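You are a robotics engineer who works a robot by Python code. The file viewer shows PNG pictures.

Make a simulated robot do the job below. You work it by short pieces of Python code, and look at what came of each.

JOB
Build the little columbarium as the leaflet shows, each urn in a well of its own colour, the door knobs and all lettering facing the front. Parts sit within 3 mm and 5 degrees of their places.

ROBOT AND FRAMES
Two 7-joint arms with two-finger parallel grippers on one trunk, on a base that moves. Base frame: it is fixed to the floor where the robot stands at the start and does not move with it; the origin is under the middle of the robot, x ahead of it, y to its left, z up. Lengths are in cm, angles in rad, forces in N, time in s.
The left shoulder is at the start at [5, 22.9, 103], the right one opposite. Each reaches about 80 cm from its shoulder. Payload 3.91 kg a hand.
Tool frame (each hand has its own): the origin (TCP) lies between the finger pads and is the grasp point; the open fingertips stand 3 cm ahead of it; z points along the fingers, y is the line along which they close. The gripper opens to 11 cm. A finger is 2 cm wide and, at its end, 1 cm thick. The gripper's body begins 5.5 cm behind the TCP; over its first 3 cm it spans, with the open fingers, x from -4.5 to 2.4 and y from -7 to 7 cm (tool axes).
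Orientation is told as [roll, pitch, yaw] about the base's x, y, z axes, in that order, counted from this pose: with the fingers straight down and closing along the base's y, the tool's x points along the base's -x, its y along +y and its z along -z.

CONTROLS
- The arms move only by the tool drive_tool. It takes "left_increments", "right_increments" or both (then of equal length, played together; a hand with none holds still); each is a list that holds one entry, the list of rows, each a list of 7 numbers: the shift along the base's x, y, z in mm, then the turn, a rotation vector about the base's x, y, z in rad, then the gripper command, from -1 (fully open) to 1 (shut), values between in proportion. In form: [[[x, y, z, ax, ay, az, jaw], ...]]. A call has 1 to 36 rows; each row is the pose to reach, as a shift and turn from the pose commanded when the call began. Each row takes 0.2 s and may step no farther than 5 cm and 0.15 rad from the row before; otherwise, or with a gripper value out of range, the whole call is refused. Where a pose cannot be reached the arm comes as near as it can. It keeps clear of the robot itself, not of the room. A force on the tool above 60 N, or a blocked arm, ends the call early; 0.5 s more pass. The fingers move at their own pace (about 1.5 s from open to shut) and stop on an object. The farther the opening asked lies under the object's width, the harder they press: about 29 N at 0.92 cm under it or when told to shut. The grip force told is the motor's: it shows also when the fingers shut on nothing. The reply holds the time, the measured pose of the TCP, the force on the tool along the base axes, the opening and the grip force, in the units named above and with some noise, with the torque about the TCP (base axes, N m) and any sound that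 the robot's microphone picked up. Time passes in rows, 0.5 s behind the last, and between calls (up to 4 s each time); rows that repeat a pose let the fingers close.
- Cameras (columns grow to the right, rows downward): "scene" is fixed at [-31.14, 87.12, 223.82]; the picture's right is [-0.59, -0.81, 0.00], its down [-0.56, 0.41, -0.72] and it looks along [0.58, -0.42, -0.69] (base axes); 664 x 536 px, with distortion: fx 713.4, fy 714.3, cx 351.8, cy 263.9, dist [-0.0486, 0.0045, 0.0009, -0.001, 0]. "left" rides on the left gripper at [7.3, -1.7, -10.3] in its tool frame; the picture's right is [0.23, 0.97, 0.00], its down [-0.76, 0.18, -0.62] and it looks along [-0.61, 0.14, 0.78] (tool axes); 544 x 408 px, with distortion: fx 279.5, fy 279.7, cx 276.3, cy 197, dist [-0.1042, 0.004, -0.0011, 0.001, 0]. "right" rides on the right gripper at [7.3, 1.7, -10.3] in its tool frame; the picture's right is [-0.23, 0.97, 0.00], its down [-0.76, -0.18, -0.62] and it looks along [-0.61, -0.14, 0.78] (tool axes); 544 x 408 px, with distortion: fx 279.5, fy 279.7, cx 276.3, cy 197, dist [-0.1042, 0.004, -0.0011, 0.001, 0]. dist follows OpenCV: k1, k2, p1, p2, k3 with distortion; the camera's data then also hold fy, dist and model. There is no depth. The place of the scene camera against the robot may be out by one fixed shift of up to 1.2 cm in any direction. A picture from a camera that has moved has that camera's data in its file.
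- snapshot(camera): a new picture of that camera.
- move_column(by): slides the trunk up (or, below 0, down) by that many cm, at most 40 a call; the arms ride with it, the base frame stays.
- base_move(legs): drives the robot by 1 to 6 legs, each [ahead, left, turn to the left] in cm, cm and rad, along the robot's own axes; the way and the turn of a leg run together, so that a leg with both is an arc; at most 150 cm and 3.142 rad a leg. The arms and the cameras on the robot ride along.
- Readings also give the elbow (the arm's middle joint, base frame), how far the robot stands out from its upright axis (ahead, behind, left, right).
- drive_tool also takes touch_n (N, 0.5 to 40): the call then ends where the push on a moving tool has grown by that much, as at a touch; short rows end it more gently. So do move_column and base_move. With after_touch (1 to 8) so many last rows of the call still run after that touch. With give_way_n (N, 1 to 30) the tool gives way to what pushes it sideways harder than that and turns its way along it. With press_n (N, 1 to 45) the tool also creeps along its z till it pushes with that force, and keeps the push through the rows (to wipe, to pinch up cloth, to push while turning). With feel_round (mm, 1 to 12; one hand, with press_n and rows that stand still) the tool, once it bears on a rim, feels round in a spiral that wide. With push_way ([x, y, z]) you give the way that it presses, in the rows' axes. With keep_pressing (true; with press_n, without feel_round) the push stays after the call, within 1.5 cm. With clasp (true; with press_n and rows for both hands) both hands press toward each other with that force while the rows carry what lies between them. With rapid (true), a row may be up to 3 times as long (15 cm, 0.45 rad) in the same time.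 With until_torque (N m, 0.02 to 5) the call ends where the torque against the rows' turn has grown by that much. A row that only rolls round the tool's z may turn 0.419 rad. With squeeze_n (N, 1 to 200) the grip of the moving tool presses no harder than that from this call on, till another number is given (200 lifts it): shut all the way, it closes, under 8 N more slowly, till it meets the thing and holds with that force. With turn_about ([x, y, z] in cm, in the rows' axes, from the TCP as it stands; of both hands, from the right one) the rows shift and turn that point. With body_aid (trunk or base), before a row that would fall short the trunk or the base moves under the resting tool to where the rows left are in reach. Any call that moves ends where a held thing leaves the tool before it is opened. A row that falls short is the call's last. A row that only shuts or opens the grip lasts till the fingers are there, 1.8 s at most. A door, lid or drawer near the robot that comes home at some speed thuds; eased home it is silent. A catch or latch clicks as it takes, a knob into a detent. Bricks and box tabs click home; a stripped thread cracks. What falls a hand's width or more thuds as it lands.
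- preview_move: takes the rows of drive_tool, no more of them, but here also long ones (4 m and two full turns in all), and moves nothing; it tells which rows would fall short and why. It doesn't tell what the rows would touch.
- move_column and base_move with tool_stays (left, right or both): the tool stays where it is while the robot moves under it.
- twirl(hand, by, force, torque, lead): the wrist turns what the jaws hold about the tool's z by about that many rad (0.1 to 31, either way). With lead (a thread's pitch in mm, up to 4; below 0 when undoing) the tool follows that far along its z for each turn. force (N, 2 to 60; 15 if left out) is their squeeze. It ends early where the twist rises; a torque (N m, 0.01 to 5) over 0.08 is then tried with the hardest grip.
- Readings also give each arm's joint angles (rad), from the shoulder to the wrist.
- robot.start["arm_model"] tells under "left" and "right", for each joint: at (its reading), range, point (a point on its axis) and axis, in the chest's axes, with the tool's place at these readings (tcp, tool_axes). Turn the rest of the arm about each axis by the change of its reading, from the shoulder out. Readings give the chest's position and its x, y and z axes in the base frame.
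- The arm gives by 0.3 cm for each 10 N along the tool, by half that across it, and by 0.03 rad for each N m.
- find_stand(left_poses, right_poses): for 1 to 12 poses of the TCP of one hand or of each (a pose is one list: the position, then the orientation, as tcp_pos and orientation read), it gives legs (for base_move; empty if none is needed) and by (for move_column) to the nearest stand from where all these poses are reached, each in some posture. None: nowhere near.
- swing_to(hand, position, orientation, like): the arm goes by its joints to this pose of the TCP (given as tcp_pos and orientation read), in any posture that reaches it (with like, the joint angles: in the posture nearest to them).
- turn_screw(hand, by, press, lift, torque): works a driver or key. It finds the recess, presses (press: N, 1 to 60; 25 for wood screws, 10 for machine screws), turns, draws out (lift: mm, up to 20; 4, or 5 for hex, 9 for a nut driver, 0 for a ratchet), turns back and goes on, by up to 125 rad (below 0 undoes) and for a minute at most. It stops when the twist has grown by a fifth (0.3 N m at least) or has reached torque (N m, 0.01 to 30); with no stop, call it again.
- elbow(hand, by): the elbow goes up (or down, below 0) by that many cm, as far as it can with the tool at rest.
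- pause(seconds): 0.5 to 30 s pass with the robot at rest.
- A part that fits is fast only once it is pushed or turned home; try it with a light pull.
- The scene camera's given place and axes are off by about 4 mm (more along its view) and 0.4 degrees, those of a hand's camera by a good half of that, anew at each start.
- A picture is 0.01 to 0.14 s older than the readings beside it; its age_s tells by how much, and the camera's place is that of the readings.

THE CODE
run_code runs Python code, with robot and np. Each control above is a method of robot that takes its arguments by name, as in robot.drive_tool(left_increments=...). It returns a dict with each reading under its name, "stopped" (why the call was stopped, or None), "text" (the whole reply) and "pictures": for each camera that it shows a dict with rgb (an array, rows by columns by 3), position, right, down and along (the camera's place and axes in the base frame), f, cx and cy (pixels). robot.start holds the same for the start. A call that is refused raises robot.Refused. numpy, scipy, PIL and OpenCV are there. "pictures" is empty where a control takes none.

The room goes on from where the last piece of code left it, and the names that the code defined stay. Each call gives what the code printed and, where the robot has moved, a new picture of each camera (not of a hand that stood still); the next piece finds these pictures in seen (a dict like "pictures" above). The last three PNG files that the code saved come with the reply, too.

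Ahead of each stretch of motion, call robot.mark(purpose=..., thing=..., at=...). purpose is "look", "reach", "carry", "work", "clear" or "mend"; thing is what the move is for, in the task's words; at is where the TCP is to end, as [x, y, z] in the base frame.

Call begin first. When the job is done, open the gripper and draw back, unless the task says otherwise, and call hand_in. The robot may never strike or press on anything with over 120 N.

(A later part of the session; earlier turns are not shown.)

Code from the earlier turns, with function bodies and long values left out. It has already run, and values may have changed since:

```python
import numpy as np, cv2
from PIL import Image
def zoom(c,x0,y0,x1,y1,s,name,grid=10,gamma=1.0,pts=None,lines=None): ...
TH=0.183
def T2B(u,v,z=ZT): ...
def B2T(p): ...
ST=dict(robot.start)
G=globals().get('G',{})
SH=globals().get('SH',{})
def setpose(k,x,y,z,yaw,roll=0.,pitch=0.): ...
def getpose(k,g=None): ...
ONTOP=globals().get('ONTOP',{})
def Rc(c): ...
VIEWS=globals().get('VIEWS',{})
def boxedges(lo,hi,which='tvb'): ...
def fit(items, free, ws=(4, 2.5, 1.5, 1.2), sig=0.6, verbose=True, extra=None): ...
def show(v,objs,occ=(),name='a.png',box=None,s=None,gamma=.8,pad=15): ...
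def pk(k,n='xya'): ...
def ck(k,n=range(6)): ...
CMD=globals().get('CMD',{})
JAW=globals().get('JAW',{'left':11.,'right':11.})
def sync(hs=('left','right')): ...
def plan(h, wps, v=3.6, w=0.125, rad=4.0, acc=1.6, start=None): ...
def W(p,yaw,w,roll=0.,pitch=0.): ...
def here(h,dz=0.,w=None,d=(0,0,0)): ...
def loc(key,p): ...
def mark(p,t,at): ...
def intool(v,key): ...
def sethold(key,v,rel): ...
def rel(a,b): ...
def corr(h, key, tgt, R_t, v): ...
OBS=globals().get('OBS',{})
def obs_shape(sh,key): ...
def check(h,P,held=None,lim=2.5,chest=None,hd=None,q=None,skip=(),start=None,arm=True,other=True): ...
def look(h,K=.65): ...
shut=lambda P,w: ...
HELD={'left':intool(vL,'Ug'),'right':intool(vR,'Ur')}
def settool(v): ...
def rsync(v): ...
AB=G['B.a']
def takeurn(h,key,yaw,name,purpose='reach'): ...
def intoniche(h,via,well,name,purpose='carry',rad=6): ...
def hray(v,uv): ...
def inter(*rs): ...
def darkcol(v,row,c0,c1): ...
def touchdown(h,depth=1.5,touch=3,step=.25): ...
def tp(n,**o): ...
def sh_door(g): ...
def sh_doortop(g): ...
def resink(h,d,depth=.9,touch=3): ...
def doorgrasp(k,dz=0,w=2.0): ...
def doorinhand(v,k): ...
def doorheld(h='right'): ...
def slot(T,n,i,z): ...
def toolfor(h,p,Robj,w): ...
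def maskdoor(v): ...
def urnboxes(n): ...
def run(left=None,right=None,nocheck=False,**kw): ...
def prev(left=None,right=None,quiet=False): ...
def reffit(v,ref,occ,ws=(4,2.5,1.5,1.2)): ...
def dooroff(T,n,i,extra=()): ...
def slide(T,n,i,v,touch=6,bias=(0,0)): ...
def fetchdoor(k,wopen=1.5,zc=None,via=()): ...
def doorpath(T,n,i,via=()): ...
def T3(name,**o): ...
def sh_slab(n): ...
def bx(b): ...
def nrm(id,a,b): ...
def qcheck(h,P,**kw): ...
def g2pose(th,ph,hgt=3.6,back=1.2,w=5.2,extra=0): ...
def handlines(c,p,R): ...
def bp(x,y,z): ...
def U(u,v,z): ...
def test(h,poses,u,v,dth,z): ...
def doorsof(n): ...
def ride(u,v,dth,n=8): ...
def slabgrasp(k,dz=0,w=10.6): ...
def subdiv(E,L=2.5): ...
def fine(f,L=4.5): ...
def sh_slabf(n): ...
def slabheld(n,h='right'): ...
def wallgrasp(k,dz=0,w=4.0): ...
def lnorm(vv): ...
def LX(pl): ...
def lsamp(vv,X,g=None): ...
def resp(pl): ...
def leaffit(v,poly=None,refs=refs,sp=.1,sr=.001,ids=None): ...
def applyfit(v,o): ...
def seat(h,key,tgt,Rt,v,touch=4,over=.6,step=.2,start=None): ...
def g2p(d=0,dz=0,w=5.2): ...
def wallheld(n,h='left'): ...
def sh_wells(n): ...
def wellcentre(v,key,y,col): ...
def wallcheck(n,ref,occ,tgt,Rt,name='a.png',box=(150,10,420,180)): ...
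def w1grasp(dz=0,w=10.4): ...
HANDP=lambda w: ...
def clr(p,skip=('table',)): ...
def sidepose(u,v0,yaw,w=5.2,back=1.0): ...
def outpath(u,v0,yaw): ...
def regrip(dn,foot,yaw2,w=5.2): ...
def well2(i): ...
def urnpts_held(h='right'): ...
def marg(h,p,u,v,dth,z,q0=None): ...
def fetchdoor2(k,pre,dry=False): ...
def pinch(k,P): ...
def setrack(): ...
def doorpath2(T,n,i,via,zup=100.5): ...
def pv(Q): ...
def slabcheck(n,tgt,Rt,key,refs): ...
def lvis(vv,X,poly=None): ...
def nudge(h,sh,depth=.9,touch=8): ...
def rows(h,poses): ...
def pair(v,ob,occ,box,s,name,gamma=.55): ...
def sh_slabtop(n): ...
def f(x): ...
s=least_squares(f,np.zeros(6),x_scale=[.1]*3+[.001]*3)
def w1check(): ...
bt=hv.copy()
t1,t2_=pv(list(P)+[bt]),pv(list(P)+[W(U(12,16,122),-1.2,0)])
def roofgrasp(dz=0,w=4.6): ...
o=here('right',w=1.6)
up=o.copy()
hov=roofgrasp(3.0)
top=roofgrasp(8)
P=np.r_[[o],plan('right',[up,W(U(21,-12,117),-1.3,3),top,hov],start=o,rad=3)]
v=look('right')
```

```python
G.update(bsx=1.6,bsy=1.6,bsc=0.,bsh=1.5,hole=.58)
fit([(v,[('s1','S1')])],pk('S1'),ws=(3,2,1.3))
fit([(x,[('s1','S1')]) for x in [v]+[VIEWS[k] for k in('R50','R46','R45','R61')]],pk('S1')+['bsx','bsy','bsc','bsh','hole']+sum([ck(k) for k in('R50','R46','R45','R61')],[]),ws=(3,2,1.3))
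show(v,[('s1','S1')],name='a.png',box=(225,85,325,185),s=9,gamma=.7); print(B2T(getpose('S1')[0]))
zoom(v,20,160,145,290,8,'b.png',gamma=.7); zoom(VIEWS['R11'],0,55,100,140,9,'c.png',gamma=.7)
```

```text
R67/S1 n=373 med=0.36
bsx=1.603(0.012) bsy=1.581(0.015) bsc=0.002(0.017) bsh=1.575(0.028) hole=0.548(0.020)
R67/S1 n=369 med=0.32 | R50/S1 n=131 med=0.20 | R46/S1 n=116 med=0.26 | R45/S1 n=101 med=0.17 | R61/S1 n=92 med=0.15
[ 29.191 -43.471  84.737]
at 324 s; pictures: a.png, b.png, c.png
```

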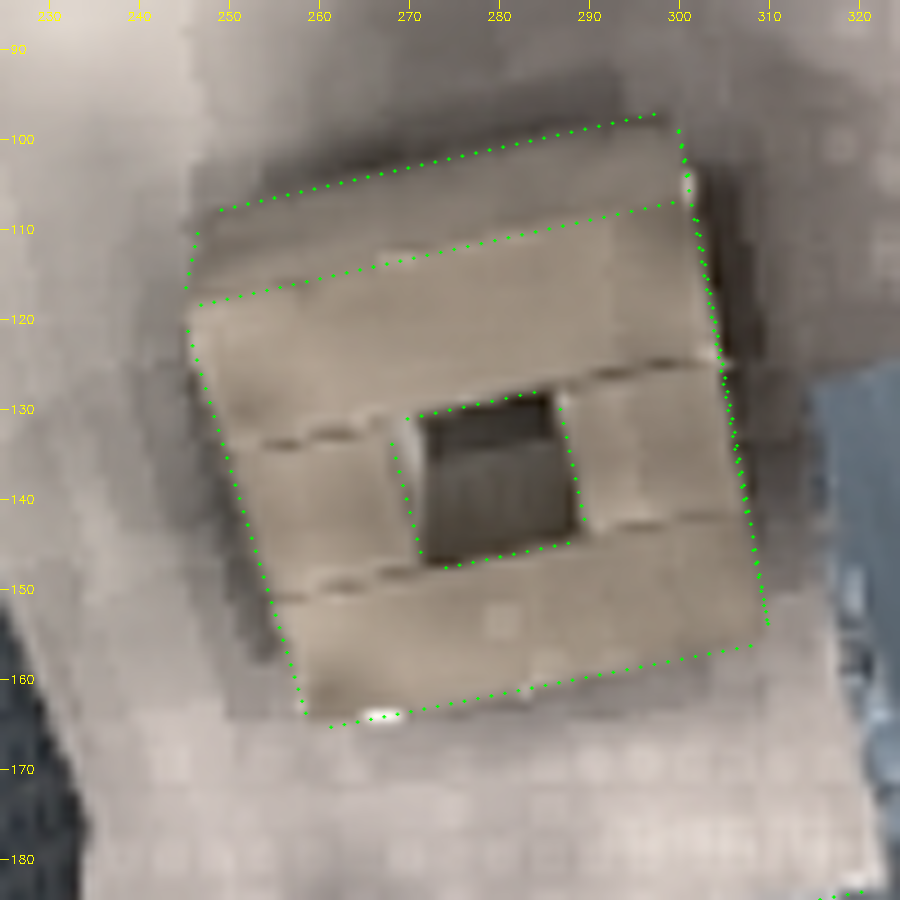

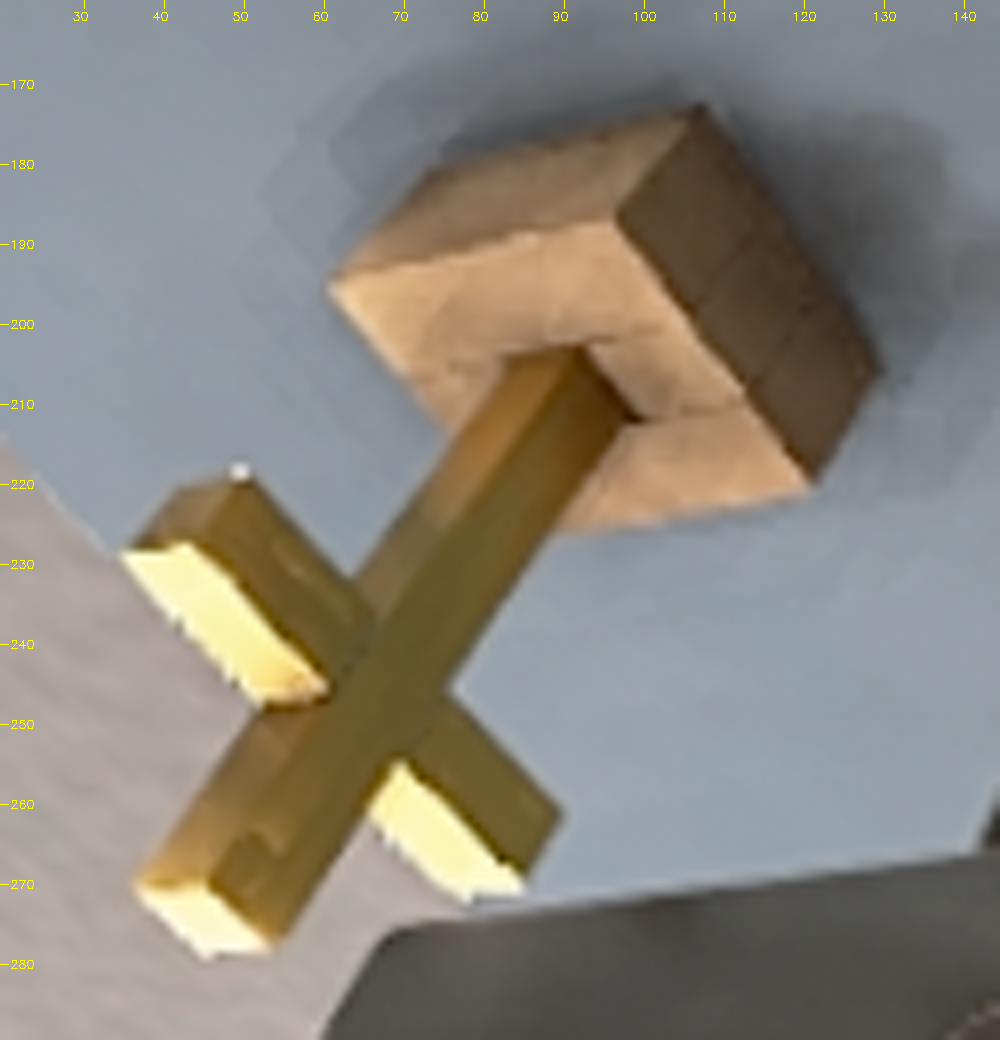

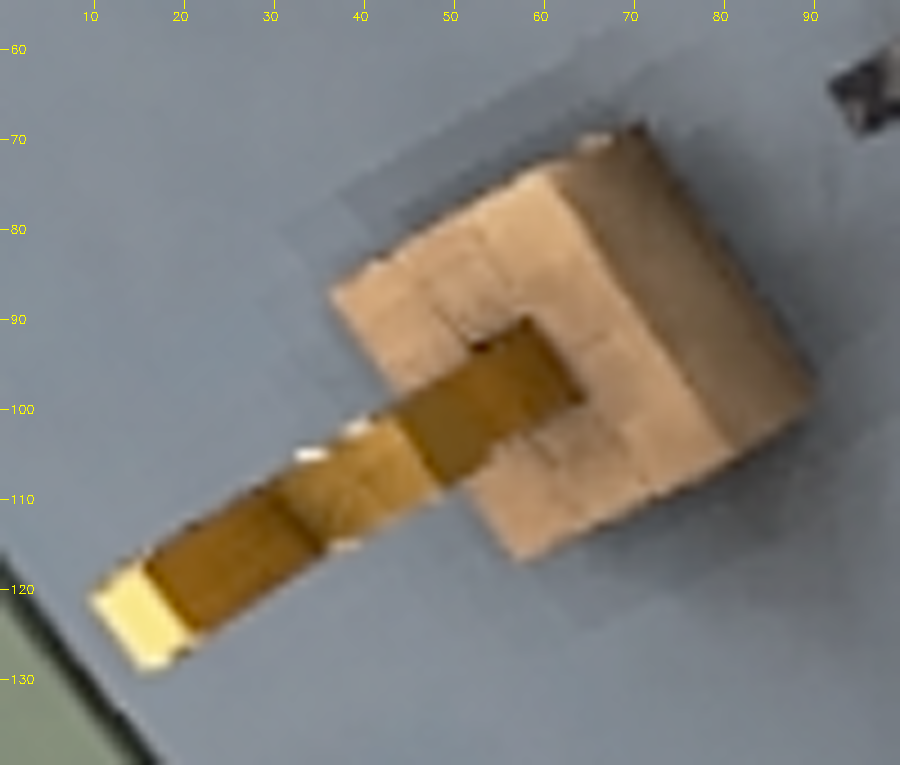

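```python
V67=v; OBS['roof']=obs_shape('s1','S1')
g=roofgrasp(-.05,4.5); P=plan('right',[roofgrasp(1.8,4.6),g],v=1.5,rad=.8); check('right',P)
mark('reach','roof',g); run(right=shut(P,0),squeeze_n=200)
v=look('right'); setpose('Sh',*getpose('S1')[0],G['S1.a'])
fit([(v,[('s1','Sh')])],pk('Sh','xyza'),ws=(4,3,2,1.3)); HELD['right']=intool(v,'Sh'); print(HELD['right'][0],rel('Sh','S1')); V68=v
show(v,[('s1','Sh')],name='a.png',box=(100,0,440,260),s=3.5)
RT3=getpose('T3')[1]; tS1=loc('T3',(.244-.075,0,G['wh']))
hov=toolfor('right',tS1+np.array([0,0,1.1]),RT3,0); top=hov.copy(); top[2]+=2.4
P1=plan('right',[here('right',dz=6,w=0),W(U(27,-25,105),-1.35,0),W(U(19,-9,top[2]+.5),-1.27,0),top],rad=4,v=3.3); P2=plan('right',[hov],start=P1[-1],v=1.6); PR=np.r_[P1,P2]
check('right',PR,held=slabheld(1),skip=('roof',),lim=3.5); print(len(PR),pv(PR))
```

```text
right 4 rows; near: {('finger', 'roof'): (0.4, 3)} ik err 0.0 q end [ 2.144  1.722 -2.175  1.561 -1.652  1.534 -1.426]
t=326.3 right tcp=[94.72, -30.41, 88.96] o=[0.002, 0.002, -1.383] F=[-0.4, -0.7, 0.1] T=[0.02, 0.0, -0.01] w=3.2 gf=28.3 q=[2.117, 1.712, -2.168, 1.552, -1.642, 1.515, -1.435] elb=[65.76, -37.66, 109.77] chest=[38.92, 8.83, 111.97]
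   meas-cmd [ 0.004 -0.277 -0.147  0.002 -0.002  0.004]
   >> right joints allow a turn about the tool's z of: [4.363, -1.571]
R68 sync [-0.006 -0.081 -0.041  0.     0.001  0.004]
Sh.x=94.656(0.008) Sh.y=-30.068(0.007) Sh.z=84.770(0.017) Sh.a=0.185(0.002)
R68/Sh n=359 med=0.30
[ 0.148 -0.027  4.297] (array([-0.045,  0.074,  0.032]), array([0.   , 0.   , 0.001]))
right 25 rows; near: {('held', 'table'): (2.24, 0), ('held', 'T3'): (0.3, 24), ('held', 'T3u'): (2.1, 24), ('finger', 'T3'): (3.03, 24)} ik err 0.0 q end [ 2.436  0.614 -1.705  1.917 -0.784  1.685 -0.168]
25 every row is in reach
at 326 s; pictures: scene, right, a.png
```

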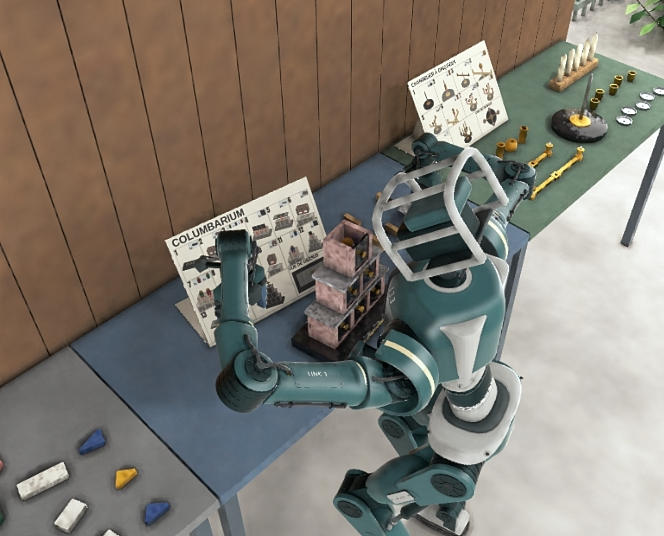

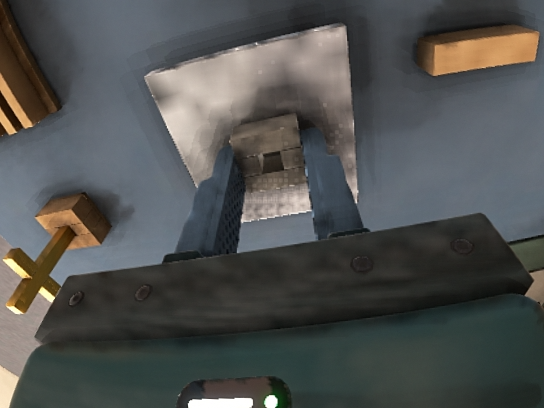

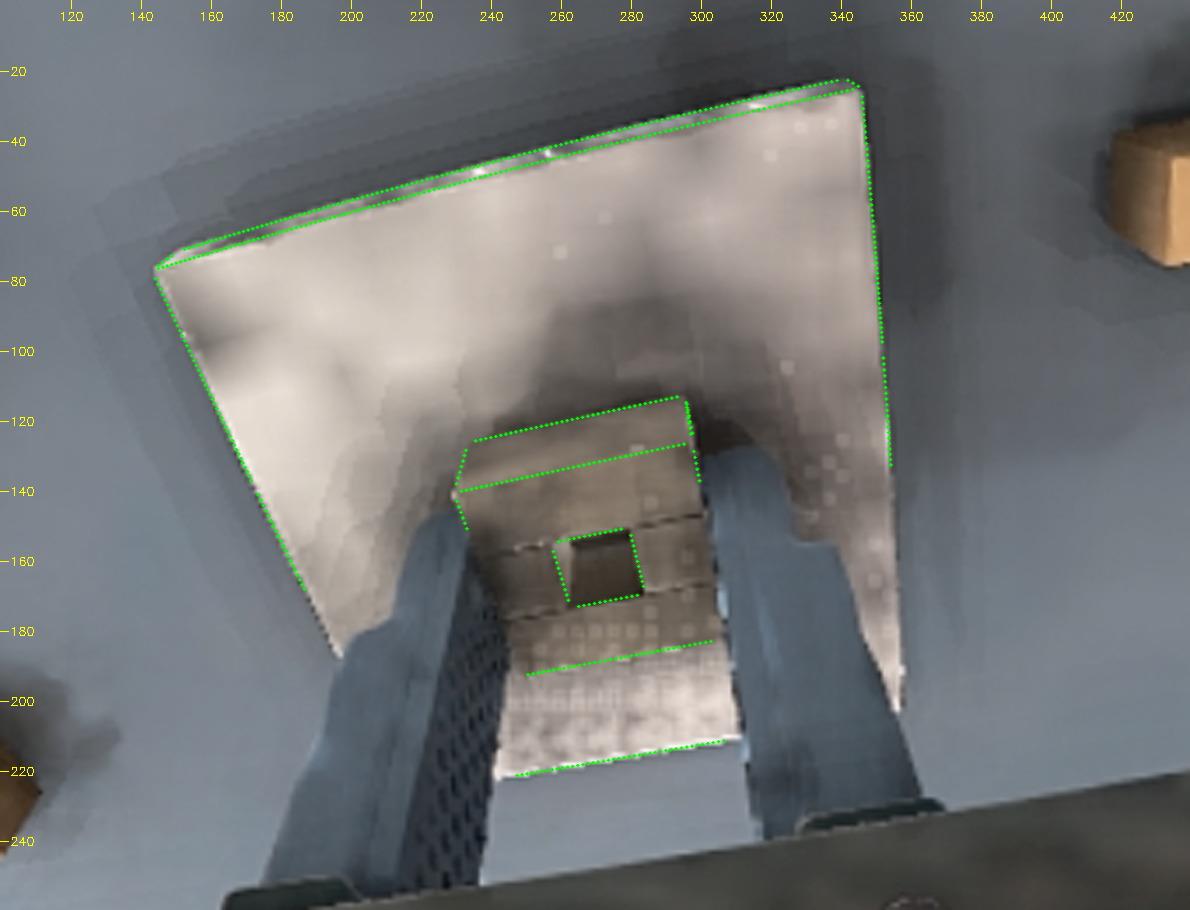

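```python
check('right',PR[:-4],held=slabheld(1),skip=('roof',),lim=3.5)
mark('carry','roof',hov); run(right=PR); OBS.pop('roof')
VIEWS['R66']['poly']=[(200,0),(445,0),(445,45),(430,225),(200,225)]; VIEWS['R65']['poly']=[(200,0),(384,0),(384,225),(200,225)]
refs3=[VIEWS['R65'],VIEWS['R66']]
RPOLY=[(140,70),(348,18),(362,230),(200,230)]
def roofcheck():
    v=look('right'); o=leaffit(v,RPOLY,refs=refs3); applyfit(v,o); sethold('Sh',v,HELD['right']); fit([(v,[('s1','Sh')])],pk('Sh','xya'),ws=(3,2,1.3),verbose=False); a=intool(v,'Sh')
    print('in hand',a[0]); print('by leaflet: roof - target',(getpose('Sh')[0]-tS1)@RT3,rel('Sh','T3')[1])
    show(v,[('s1','Sh'),('w1','T3'),('s2','P2'),('s3','P1')],[('w2','T2')],name='a.png',box=(130,0,400,230),s=4.4,gamma=.6); return v,a
v,a=roofcheck()
```

```text
right 21 rows; near: {('held', 'table'): (2.24, 0), ('held', 'T3'): (2.7, 20)} ik err 0.0 q end [ 2.463  0.596 -1.686  1.849 -0.753  1.741 -0.187]
t=331.6 right tcp=[72.17, 13.06, 117.92] o=[0.006, -0.002, -1.214] F=[-0.1, -0.2, -2.5] T=[0.0, -0.02, -0.01] w=3.2 gf=29.4 q=[2.403, 0.614, -1.665, 1.918, -0.805, 1.707, -0.143] elb=[76.77, -16.19, 131.38] chest=[38.98, 8.72, 112.01]
   meas-cmd [ 0.082 -0.135  0.085 -0.001 -0.006 -0.005]
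   >> right joints allow a turn about the tool's z of: [3.491, -2.967]
R69 sync [ 0.035 -0.01   0.082  0.005 -0.004 -0.005]
R65 21062 [0.01 0.04 0.06] [-0.  0. -0.] rms 0.0233539529875295
R66 11300 [-0.035  0.095  0.053] [0.    0.001 0.   ] rms 0.030102182438211705
rsync [-0.035 -0.094 -0.002 -0.001 -0.001 -0.001]
in hand [ 0.181 -0.008  4.297]
by leaflet: roof - target [ 0.002 -0.082  1.179] [-0.004 -0.005 -0.008]
at 332 s; pictures: scene, right, a.png
```

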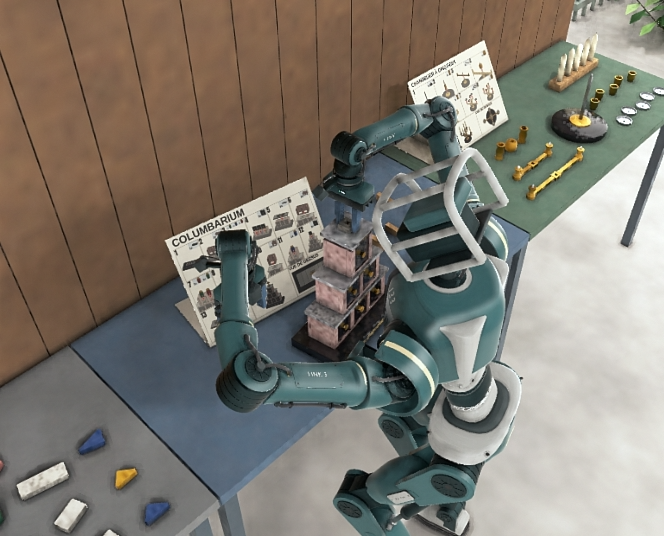

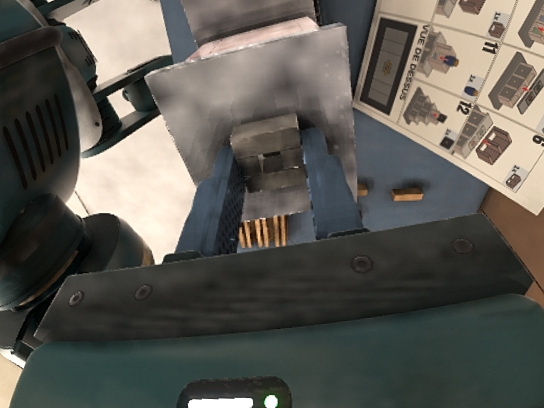

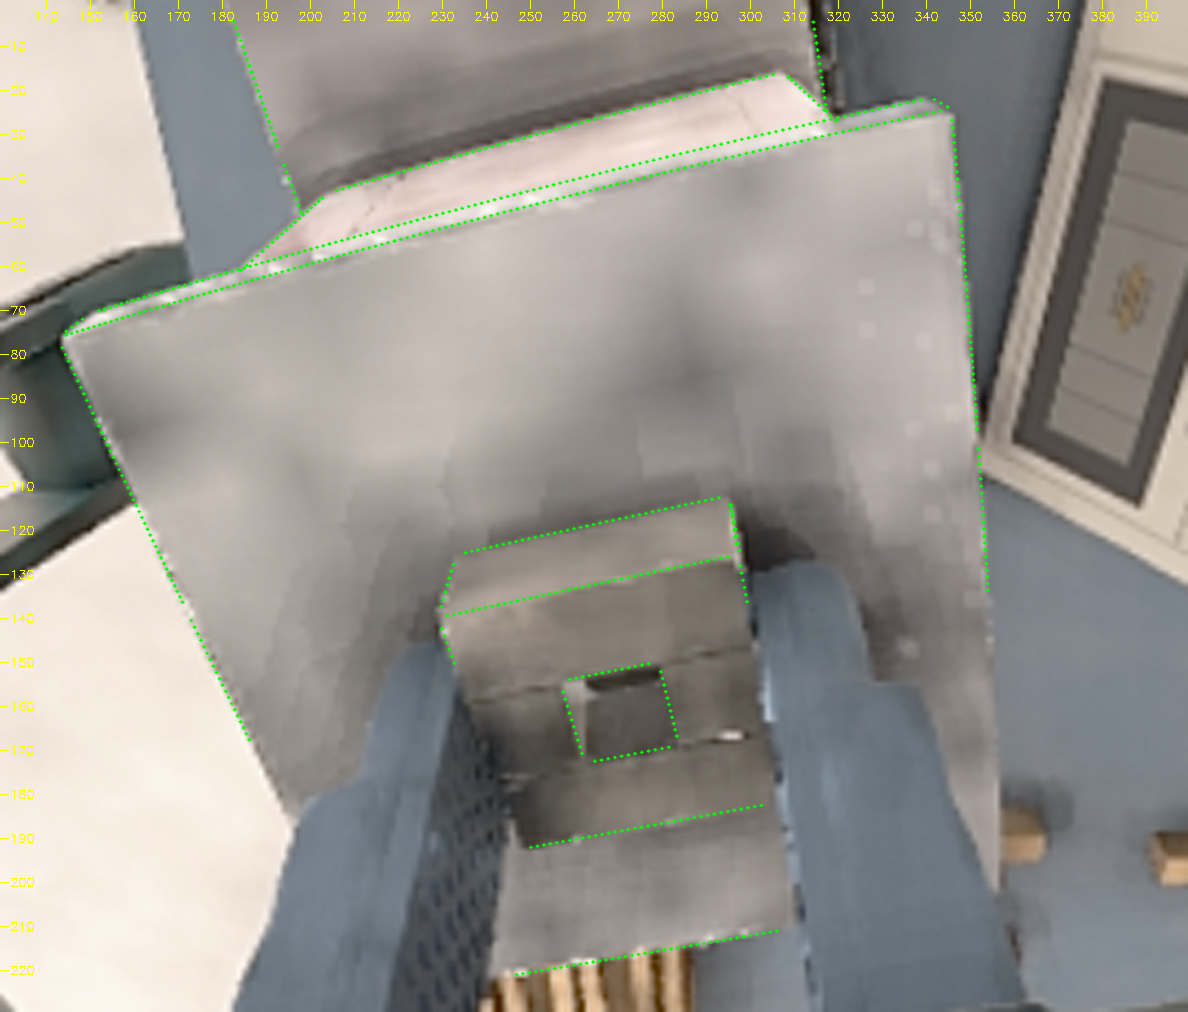

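```python
keep={k:G[k] for k in ck(v['id'])}
fit([(v,[('w1','T3'),('st2','P2')],[('s1','Sh')])],ck(v['id'],range(3)),ws=(2,1.3)); settool(v); sethold('Sh',v,a); print('by wall',(getpose('Sh')[0]-tS1)@RT3)
for k in keep: G[k]=(G[k]+keep[k])/2
rsync(v); sethold('Sh',v,a); HELD['right']=a
mark('carry','roof',CMD['right'][:3]-np.array([0,0,1.2]))
z=seat('right','Sh',tS1,RT3,v,touch=5,step=.15,over=.6,start=.95)
v,a=roofcheck()
```

```text
R69/T3 n=57 med=0.14 | R69/P2 n=25 med=0.38
by wall [ 0.048 -0.094  1.175]
t=333.4 right tcp=[72.09, 13.17, 117.0] o=[0.001, 0.006, -1.208] F=[0.1, -0.4, -3.3] T=[0.01, 0.02, -0.01] w=3.2 gf=29.5 q=[2.386, 0.618, -1.667, 1.934, -0.815, 1.686, -0.143] elb=[77.04, -15.99, 131.06] chest=[38.98, 8.72, 112.01]
   meas-cmd [ 0.008  0.013  0.815  0.005  0.001 -0.001]
STOPPED: stopped in row 6 (right hand): the force on the tool changed by as much as was asked; the commanded pose now lies on the row's line, as far along as the tool got
   >> right joints allow a turn about the tool's z of: [3.491, -2.967]
   >> stopped in row 6 (right hand): the force on the tool changed by as much as was asked; the commanded pose now lies on the row's line, as far along as the tool got
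now above the seat by 0.26
R70 sync [-0.016  0.113  0.125  0.     0.005 -0.   ]
R65 21058 [0.062 0.026 0.041] [ 0.001 -0.     0.   ] rms 0.02651692687510251
R66 11663 [0.024 0.089 0.035] [0.001 0.    0.   ] rms 0.02710121731552659
rsync [ 0.029 -0.079  0.016 -0.001 -0.     0.001]
in hand [ 0.18  -0.007  4.297]
by leaflet: roof - target [0.02  0.049 0.4  ] [0.005 0.001 0.001]
at 333 s; pictures: scene, right, a.png
```

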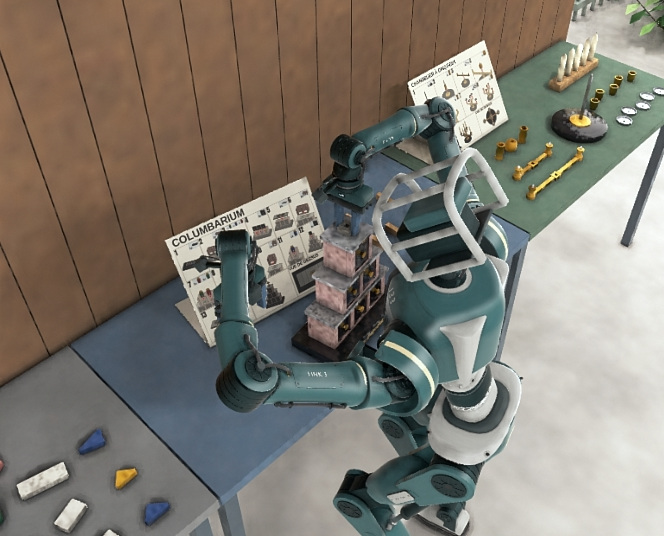

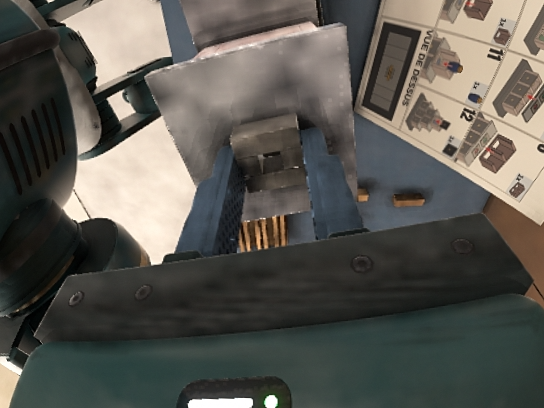

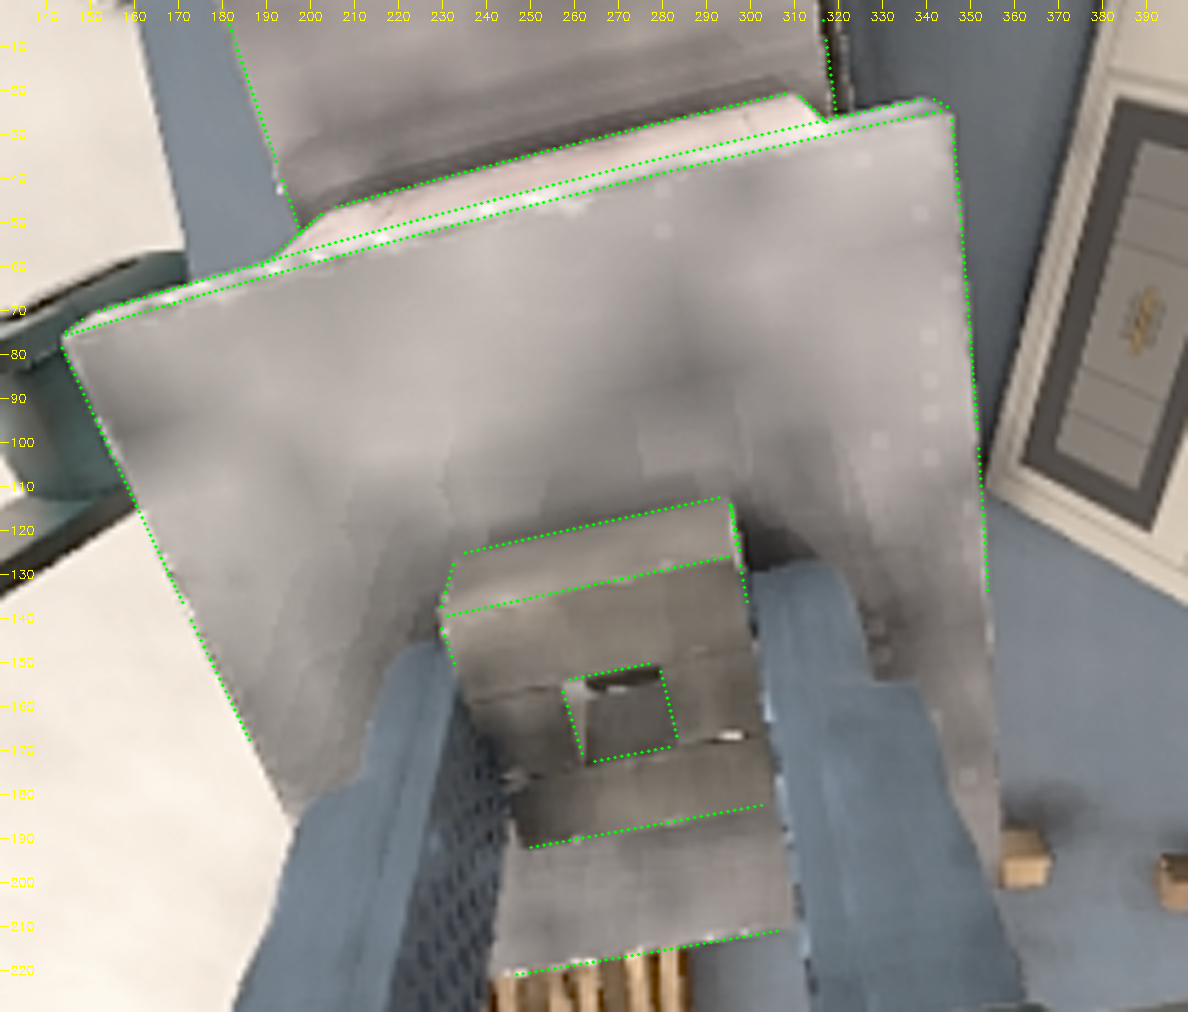

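```python
def bywall(v,a):
    keep={k:G[k] for k in ck(v['id'])}
    fit([(v,[('w1','T3'),('st2','P2')],[('s1','Sh')])],ck(v['id'],range(3)),ws=(2,1.3),verbose=False); settool(v); sethold('Sh',v,a); print('by wall',(getpose('Sh')[0]-tS1)@RT3)
    for k in keep: G[k]=(G[k]+keep[k])/2
    rsync(v); sethold('Sh',v,a); d=(getpose('Sh')[0]-tS1)@RT3; print('mean',d); return d
d=bywall(v,a)
mark('carry','roof',CMD['right'][:3]-np.array([0,0,.35]))
nudge('right',RT3@np.array([-d[0]-.025,-d[1]-.005,0]),touch=5)
v,a=roofcheck(); d=bywall(v,a)
```

```text
by wall [0.054 0.084 0.379]
mean [0.037 0.066 0.389]
t=335.4 right tcp=[72.11, 13.0, 116.75] o=[-0.001, 0.003, -1.206] F=[-1.1, 0.3, -2.5] T=[-0.06, 0.02, 0.03] w=3.2 gf=28.7 q=[2.381, 0.623, -1.667, 1.944, -0.82, 1.682, -0.141] elb=[77.45, -15.95, 130.9] chest=[38.98, 8.72, 112.01]
   meas-cmd [ 0.038 -0.125  0.516 -0.003 -0.001  0.   ]
STOPPED: stopped in row 7 (right hand): the force on the tool changed by as much as was asked; the commanded pose now lies on the row's line, as far along as the tool got
   >> right joints allow a turn about the tool's z of: [3.491, -2.967]
   >> stopped in row 7 (right hand): the force on the tool changed by as much as was asked; the commanded pose now lies on the row's line, as far along as the tool got
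down 0.25
R71 sync [ 0.013  0.034  0.018  0.    -0.003 -0.001]
R65 20997 [-0.032 -0.072  0.071] [0.001 0.    0.001] rms 0.027883646015049227
R66 11563 [-0.072 -0.013  0.067] [0.001 0.    0.001] rms 0.02562916623740465
rsync [-0.037  0.    -0.092 -0.     0.    -0.   ]
in hand [ 0.182 -0.008  4.297]
by leaflet: roof - target [-0.034  0.027  0.065] [0.003 0.001 0.   ]
by wall [0.021 0.02  0.116]
mean [-0.007  0.023  0.091]
at 335 s; pictures: scene, right, a.png
```

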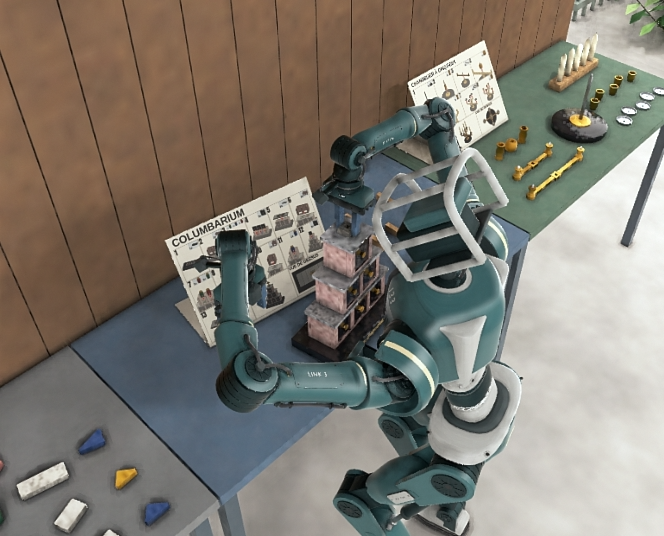

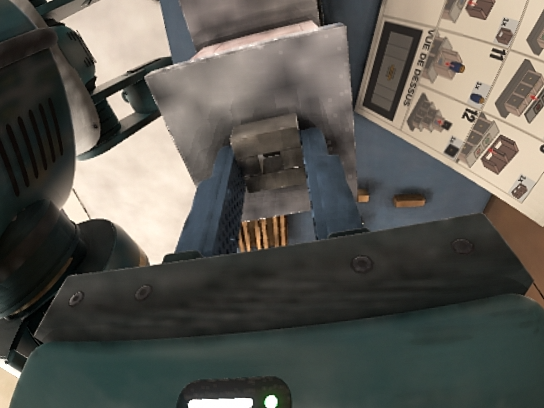

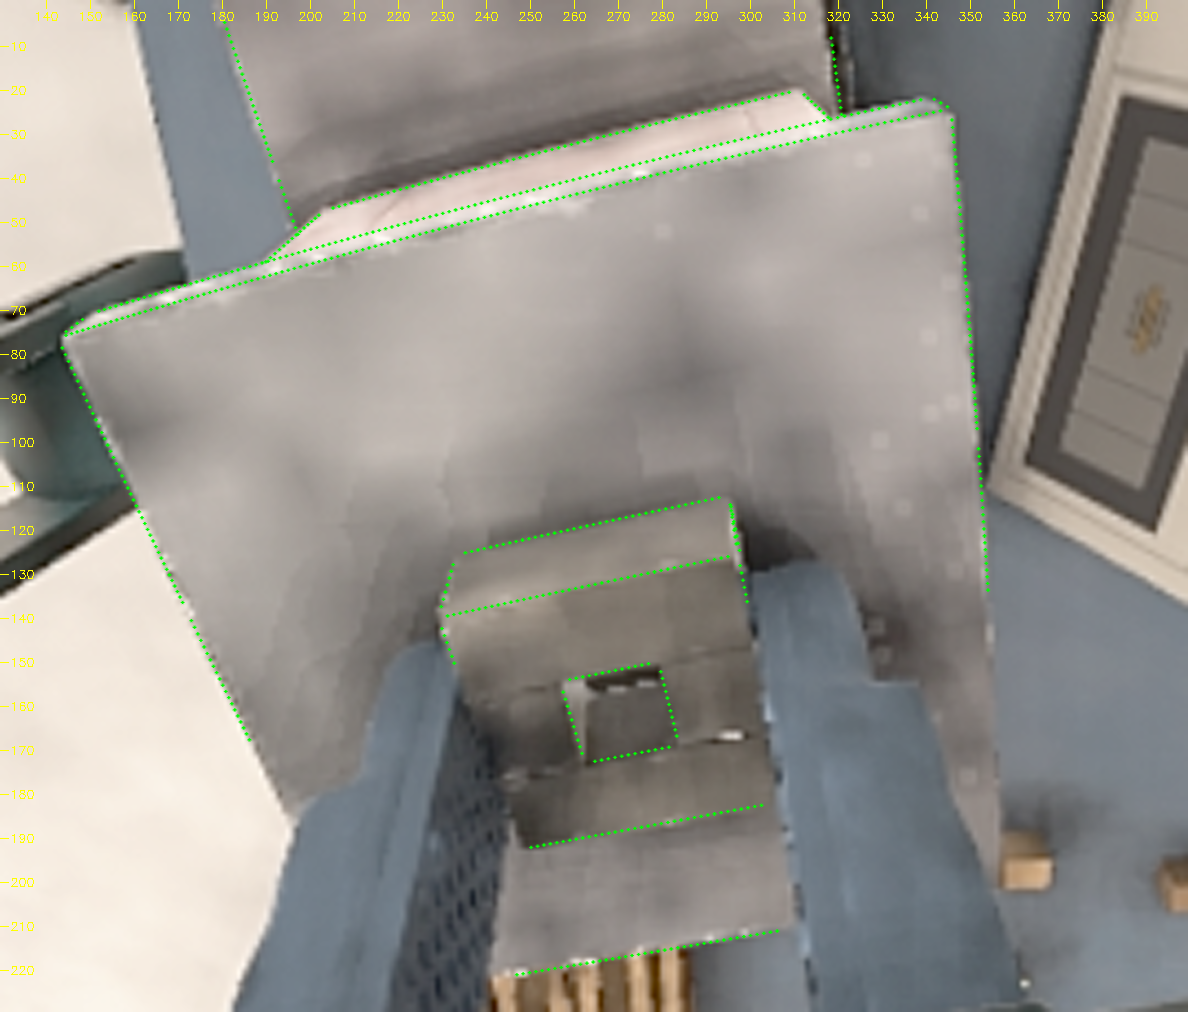

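```python
setpose('P3',*getpose('Sh')[0][:2],tS1[2]+.04,G['Sh.a']); OBS['P3']=obs_shape('s1','P3')
T3('top back-left',R67=(45,269.5),R11=(22,126)); T3('top front-left',R67=(36.5,270.5),R11=(15.5,117)); T3('top front-right',R67=(45,279),R11=(9.5,121))
T3('block top back-left',R67=(96.5,187),R11=(81,105.5)); T3('block top front-left',R67=(61,195.5),R11=(60,73.5)); T3('block top back-right',R67=(121.5,220),R11=(57.5,117))
T3('arm top left back',R67=(43,227.5),R11=(48.5,108.5))
```

```text
top back-left [ 11.66 -47.24  91.4 ] 9.39 [array([-0. , -0.2]), array([-0.1,  0.1])]
top front-left [ 10.68 -47.29  91.33] 9.33 [array([-0. , -0.3]), array([-0.2,  0.1])]
top front-right [ 10.7  -48.22  91.4 ] 9.4 [array([-0. , -0.3]), array([-0.2,  0.1])]
block top back-left [ 13.16 -45.83  84.16] 2.15 [array([ 0. , -0.1]), array([-0.1,  0. ])]
block top front-left [  9.22 -45.83  84.15] 2.15 [array([-0. , -0.5]), array([-0.4,  0.1])]
block top back-right [ 13.18 -49.73  84.14] 2.13 [array([0. , 0.1]), array([ 0.1, -0. ])]
arm top left back [ 11.57 -45.29  89.16] 7.15 [array([-0. , -0.1]), array([-0.1,  0. ])]
at 335 s; pictures: none, as the robot has not moved
```

```python
G.update(cw=.5,ch=9.4,ca=2.47,cz1=6.15,cz2=7.15,cf=2.15,kb=1.98,kh=2.15)
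def sh_cross(g):
    w=g['cw']; a=g['ca']; z1=g['cz1']; z2=g['cz2']; h=g['ch']; f=g['cf']
    pr=[(w,f),(w,z1),(a,z1),(a,z2),(w,z2),(w,h),(-w,h),(-w,z2),(-a,z2),(-a,z1),(-w,z1),(-w,f)]; E=[]
    for i,(y,z) in enumerate(pr):
        y2,z2_=pr[(i+1)%12]; E+=[((-w,y,z),(w,y,z))]+[((x,y,z),(x,y2,z2_)) for x in(-w,w)]
    return E,[((-w,-w,f),(w,w,h)),((-w,-a,z1),(w,a,z2))]
def sh_block(g): lo,hi=(-g['kb'],-g['kb'],0),(g['kb'],g['kb'],g['kh']); return boxedges(lo,hi),[(lo,hi)]
SH['cross']=sh_cross; SH['block']=sh_block
for k in('C','K'): setpose(k,*T2B(11.17,-47.77)[:2],0,TH); ONTOP[k]=ONTOP['Ug2']
cv=[VIEWS[k] for k in('R67','R68','R11','L42','L43','R3','R4')]
fit([(x,[('cross','C'),('block','K')]) for x in cv],pk('C')+pk('K')+['cw','ch','ca','cz1','cz2','kb','kh']+sum([ck(x['id']) for x in cv],[]),ws=(3,2,1.3))
print(B2T(getpose('C')[0]),G['C.a'],B2T(getpose('K')[0]),G['K.a'])
show(VIEWS['R67'],[('cross','C'),('block','K')],name='a.png',box=(20,160,145,290),s=7,gamma=.7)
OBS['cross']=obs_shape('cross','C'); OBS['block']=obs_shape('block','K')
def crossgrasp(dz=0,w=2.6): return W(loc('C',(0,0,G['ch']-.2+dz)),G['K.a']-np.pi/2,w)
o=here('right',w=4.4); up=o.copy(); up[2]+=4.5
hov=crossgrasp(4.0); top=crossgrasp(8)
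P=np.r_[[o],plan('right',[up,W(U(22,-12,119),-1.3,3.6),W(U(22,-32,104),-1.36,3),top,hov],start=o,rad=3)]
check('right',np.r_[P[1:],[crossgrasp()]],start=o,skip=('T2u','T3u'),lim=3.5); print(len(P),pv(list(P)+[crossgrasp()]))
fin=W(loc('P3',(0,0,G['st']+G['bsh']+9.2+.5)),AB-np.pi/2,0); ft=fin.copy(); ft[2]+=2; fb_=fin.copy(); fb_[2]-=2.2
print(pv(list(P[::2])+[crossgrasp(),crossgrasp(4),W(U(22,-32,102),-1.36,0),W(U(22,-12,122),-1.3,0),ft,fin,fb_]))
```

```text
C.x=77.719(0.036) C.y=-37.612(0.047) C.a=0.180(0.006) K.x=77.720(0.037) K.y=-37.625(0.046) K.a=0.184(0.006) cw=0.490(0.006) ch=9.512(0.052) ca=2.478(0.019) cz1=6.291(0.041) cz2=7.229(0.039) kb=1.989(0.008) kh=2.226(0.041)
R67/C n=96 med=0.12 | R67/K n=82 med=0.14 | R68/C n=77 med=0.11 | R68/K n=98 med=0.15 | R11/C n=74 med=0.35 | R11/K n=57 med=0.18 | L42/C n=45 med=0.28 | L42/K n=34 med=0.18 | L43/C n=40 med=0.22 | L43/K n=34 med=0.15 | R3/C n=88 med=0.35 | R3/K n=80 med=0.19 | R4/C n=131 med=0.34 | R4/K n=101 med=0.17
[ 11.118 -47.732  82.004] 0.18021298580704354 [ 11.117 -47.745  82.004] 0.1835602012924854
right 22 rows; near: {('finger', 'T3'): (1.75, 0), ('finger', 'P3'): (0.59, 0), ('finger', 'cross'): (0.81, 21)} ik err 0.0 q end [ 1.307  2.286 -1.548  1.973 -1.479  1.341 -1.613]
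22 SHORT: row 13, 14, 15, 16, 17, 18, 19, 20, 21, 22, 23 (row 13: joint 1, 6 at its end ; short by 1.3 cm and
SHORT: row 7, 8, 9, 10, 11, 12, 13, 14 (row 7: joint 1, 6 at its end ; short by 1.2 cm and 0.0 rad; anothe
at 335 s; pictures: scene, a.png
```

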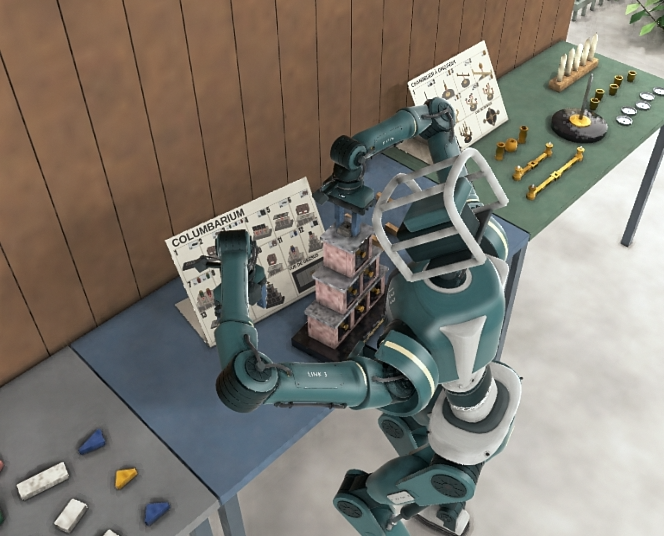

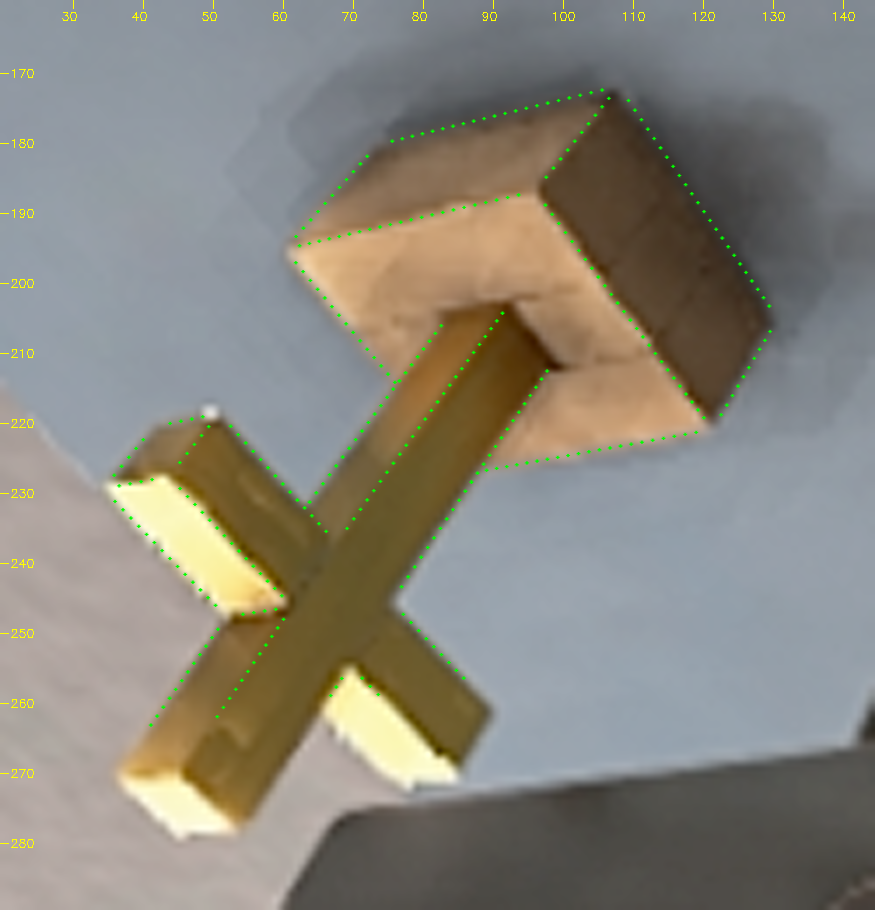

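```python
import inspect
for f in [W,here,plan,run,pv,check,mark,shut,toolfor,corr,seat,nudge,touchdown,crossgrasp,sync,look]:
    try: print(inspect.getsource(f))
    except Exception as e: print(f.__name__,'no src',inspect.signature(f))
print(CMD,JAW)
print(fin,ft,fb_)
```

```text
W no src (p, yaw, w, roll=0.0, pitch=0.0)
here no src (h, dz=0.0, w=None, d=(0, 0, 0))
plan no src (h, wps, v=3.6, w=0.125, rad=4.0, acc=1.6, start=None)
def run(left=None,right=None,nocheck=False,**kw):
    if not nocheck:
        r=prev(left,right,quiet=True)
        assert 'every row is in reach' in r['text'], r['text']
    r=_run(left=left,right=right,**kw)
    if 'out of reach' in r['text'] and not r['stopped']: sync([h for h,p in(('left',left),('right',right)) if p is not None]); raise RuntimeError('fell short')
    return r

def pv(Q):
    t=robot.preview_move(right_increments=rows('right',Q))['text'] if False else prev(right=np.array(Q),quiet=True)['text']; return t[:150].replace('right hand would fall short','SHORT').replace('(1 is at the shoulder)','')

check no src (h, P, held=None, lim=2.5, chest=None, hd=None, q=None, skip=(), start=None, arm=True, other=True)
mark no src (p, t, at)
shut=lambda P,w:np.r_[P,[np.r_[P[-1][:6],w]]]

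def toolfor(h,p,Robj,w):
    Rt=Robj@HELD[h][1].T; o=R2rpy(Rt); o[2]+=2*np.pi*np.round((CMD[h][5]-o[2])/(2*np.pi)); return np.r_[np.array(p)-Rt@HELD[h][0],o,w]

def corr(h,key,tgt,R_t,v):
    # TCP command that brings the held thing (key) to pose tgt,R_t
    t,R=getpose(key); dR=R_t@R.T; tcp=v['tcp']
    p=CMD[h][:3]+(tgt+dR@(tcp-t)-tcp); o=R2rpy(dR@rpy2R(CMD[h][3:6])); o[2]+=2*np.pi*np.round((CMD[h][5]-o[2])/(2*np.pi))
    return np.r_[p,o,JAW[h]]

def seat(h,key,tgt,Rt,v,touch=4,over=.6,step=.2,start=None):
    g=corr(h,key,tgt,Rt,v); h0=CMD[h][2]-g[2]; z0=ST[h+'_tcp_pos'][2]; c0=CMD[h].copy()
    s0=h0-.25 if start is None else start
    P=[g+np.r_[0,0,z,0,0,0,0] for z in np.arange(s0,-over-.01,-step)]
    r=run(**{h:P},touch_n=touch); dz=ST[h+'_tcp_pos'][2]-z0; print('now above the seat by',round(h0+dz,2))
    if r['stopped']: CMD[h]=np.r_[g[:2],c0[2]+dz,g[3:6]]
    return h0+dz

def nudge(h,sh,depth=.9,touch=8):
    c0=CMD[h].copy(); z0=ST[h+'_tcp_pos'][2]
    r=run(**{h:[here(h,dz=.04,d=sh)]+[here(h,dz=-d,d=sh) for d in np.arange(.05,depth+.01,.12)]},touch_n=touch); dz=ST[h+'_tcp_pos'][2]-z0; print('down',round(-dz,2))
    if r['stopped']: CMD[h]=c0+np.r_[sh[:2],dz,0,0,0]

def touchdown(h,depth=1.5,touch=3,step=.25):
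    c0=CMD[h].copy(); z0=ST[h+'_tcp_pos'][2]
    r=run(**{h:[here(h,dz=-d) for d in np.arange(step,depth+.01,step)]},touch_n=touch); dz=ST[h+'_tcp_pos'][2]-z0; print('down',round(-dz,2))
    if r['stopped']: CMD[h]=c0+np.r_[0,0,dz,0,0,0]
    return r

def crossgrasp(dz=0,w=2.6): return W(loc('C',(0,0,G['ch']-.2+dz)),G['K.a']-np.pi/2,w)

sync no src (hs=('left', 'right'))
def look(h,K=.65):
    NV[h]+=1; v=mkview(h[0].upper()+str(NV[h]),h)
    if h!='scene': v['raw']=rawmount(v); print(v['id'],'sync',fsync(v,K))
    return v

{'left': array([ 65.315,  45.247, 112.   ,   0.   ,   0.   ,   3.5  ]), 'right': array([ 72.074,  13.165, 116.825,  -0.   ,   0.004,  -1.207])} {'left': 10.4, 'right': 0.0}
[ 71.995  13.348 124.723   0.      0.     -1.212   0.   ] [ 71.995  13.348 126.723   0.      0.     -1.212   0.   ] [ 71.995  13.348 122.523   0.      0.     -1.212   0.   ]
at 335 s; pictures: none, as the robot has not moved
```

```python
print({k:(np.round(v,2) if not isinstance(v,(str,dict)) else '') for k,v in ST.items() if k not in('text','pictures')})
print(crossgrasp(0), B2T(crossgrasp(0)[:3]))
print('boss top',loc('P3',(0,0,G['st']+G['bsh'])), AB-np.pi/2)
print({k:round(float(G[k]),3) for k in G if k.startswith(('C.','K.','P3.')) or k in('ch','cf','hole','bsh','st','cw','ct','ca','kb','kh')})
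from PIL import Image
s=robot.snapshot(camera='scene')['pictures']['scene']['rgb']; Image.fromarray(s).resize((1328,1072),Image.LANCZOS).save('s.png')
print(OBS.keys() if isinstance(OBS,dict) else type(OBS))
```

```text
Traceback (most recent call last):
  File "code196", line 2, in <module>
    print({k:(np.round(v,2) if not isinstance(v,(str,dict)) else '') for k,v in ST.items() if k not in('text','pictures')})
              ~~~~~~~~^^^^^
TypeError: unsupported operand type(s) for *: 'NoneType' and 'float'
at 335 s; pictures: none, as the robot has not moved
```

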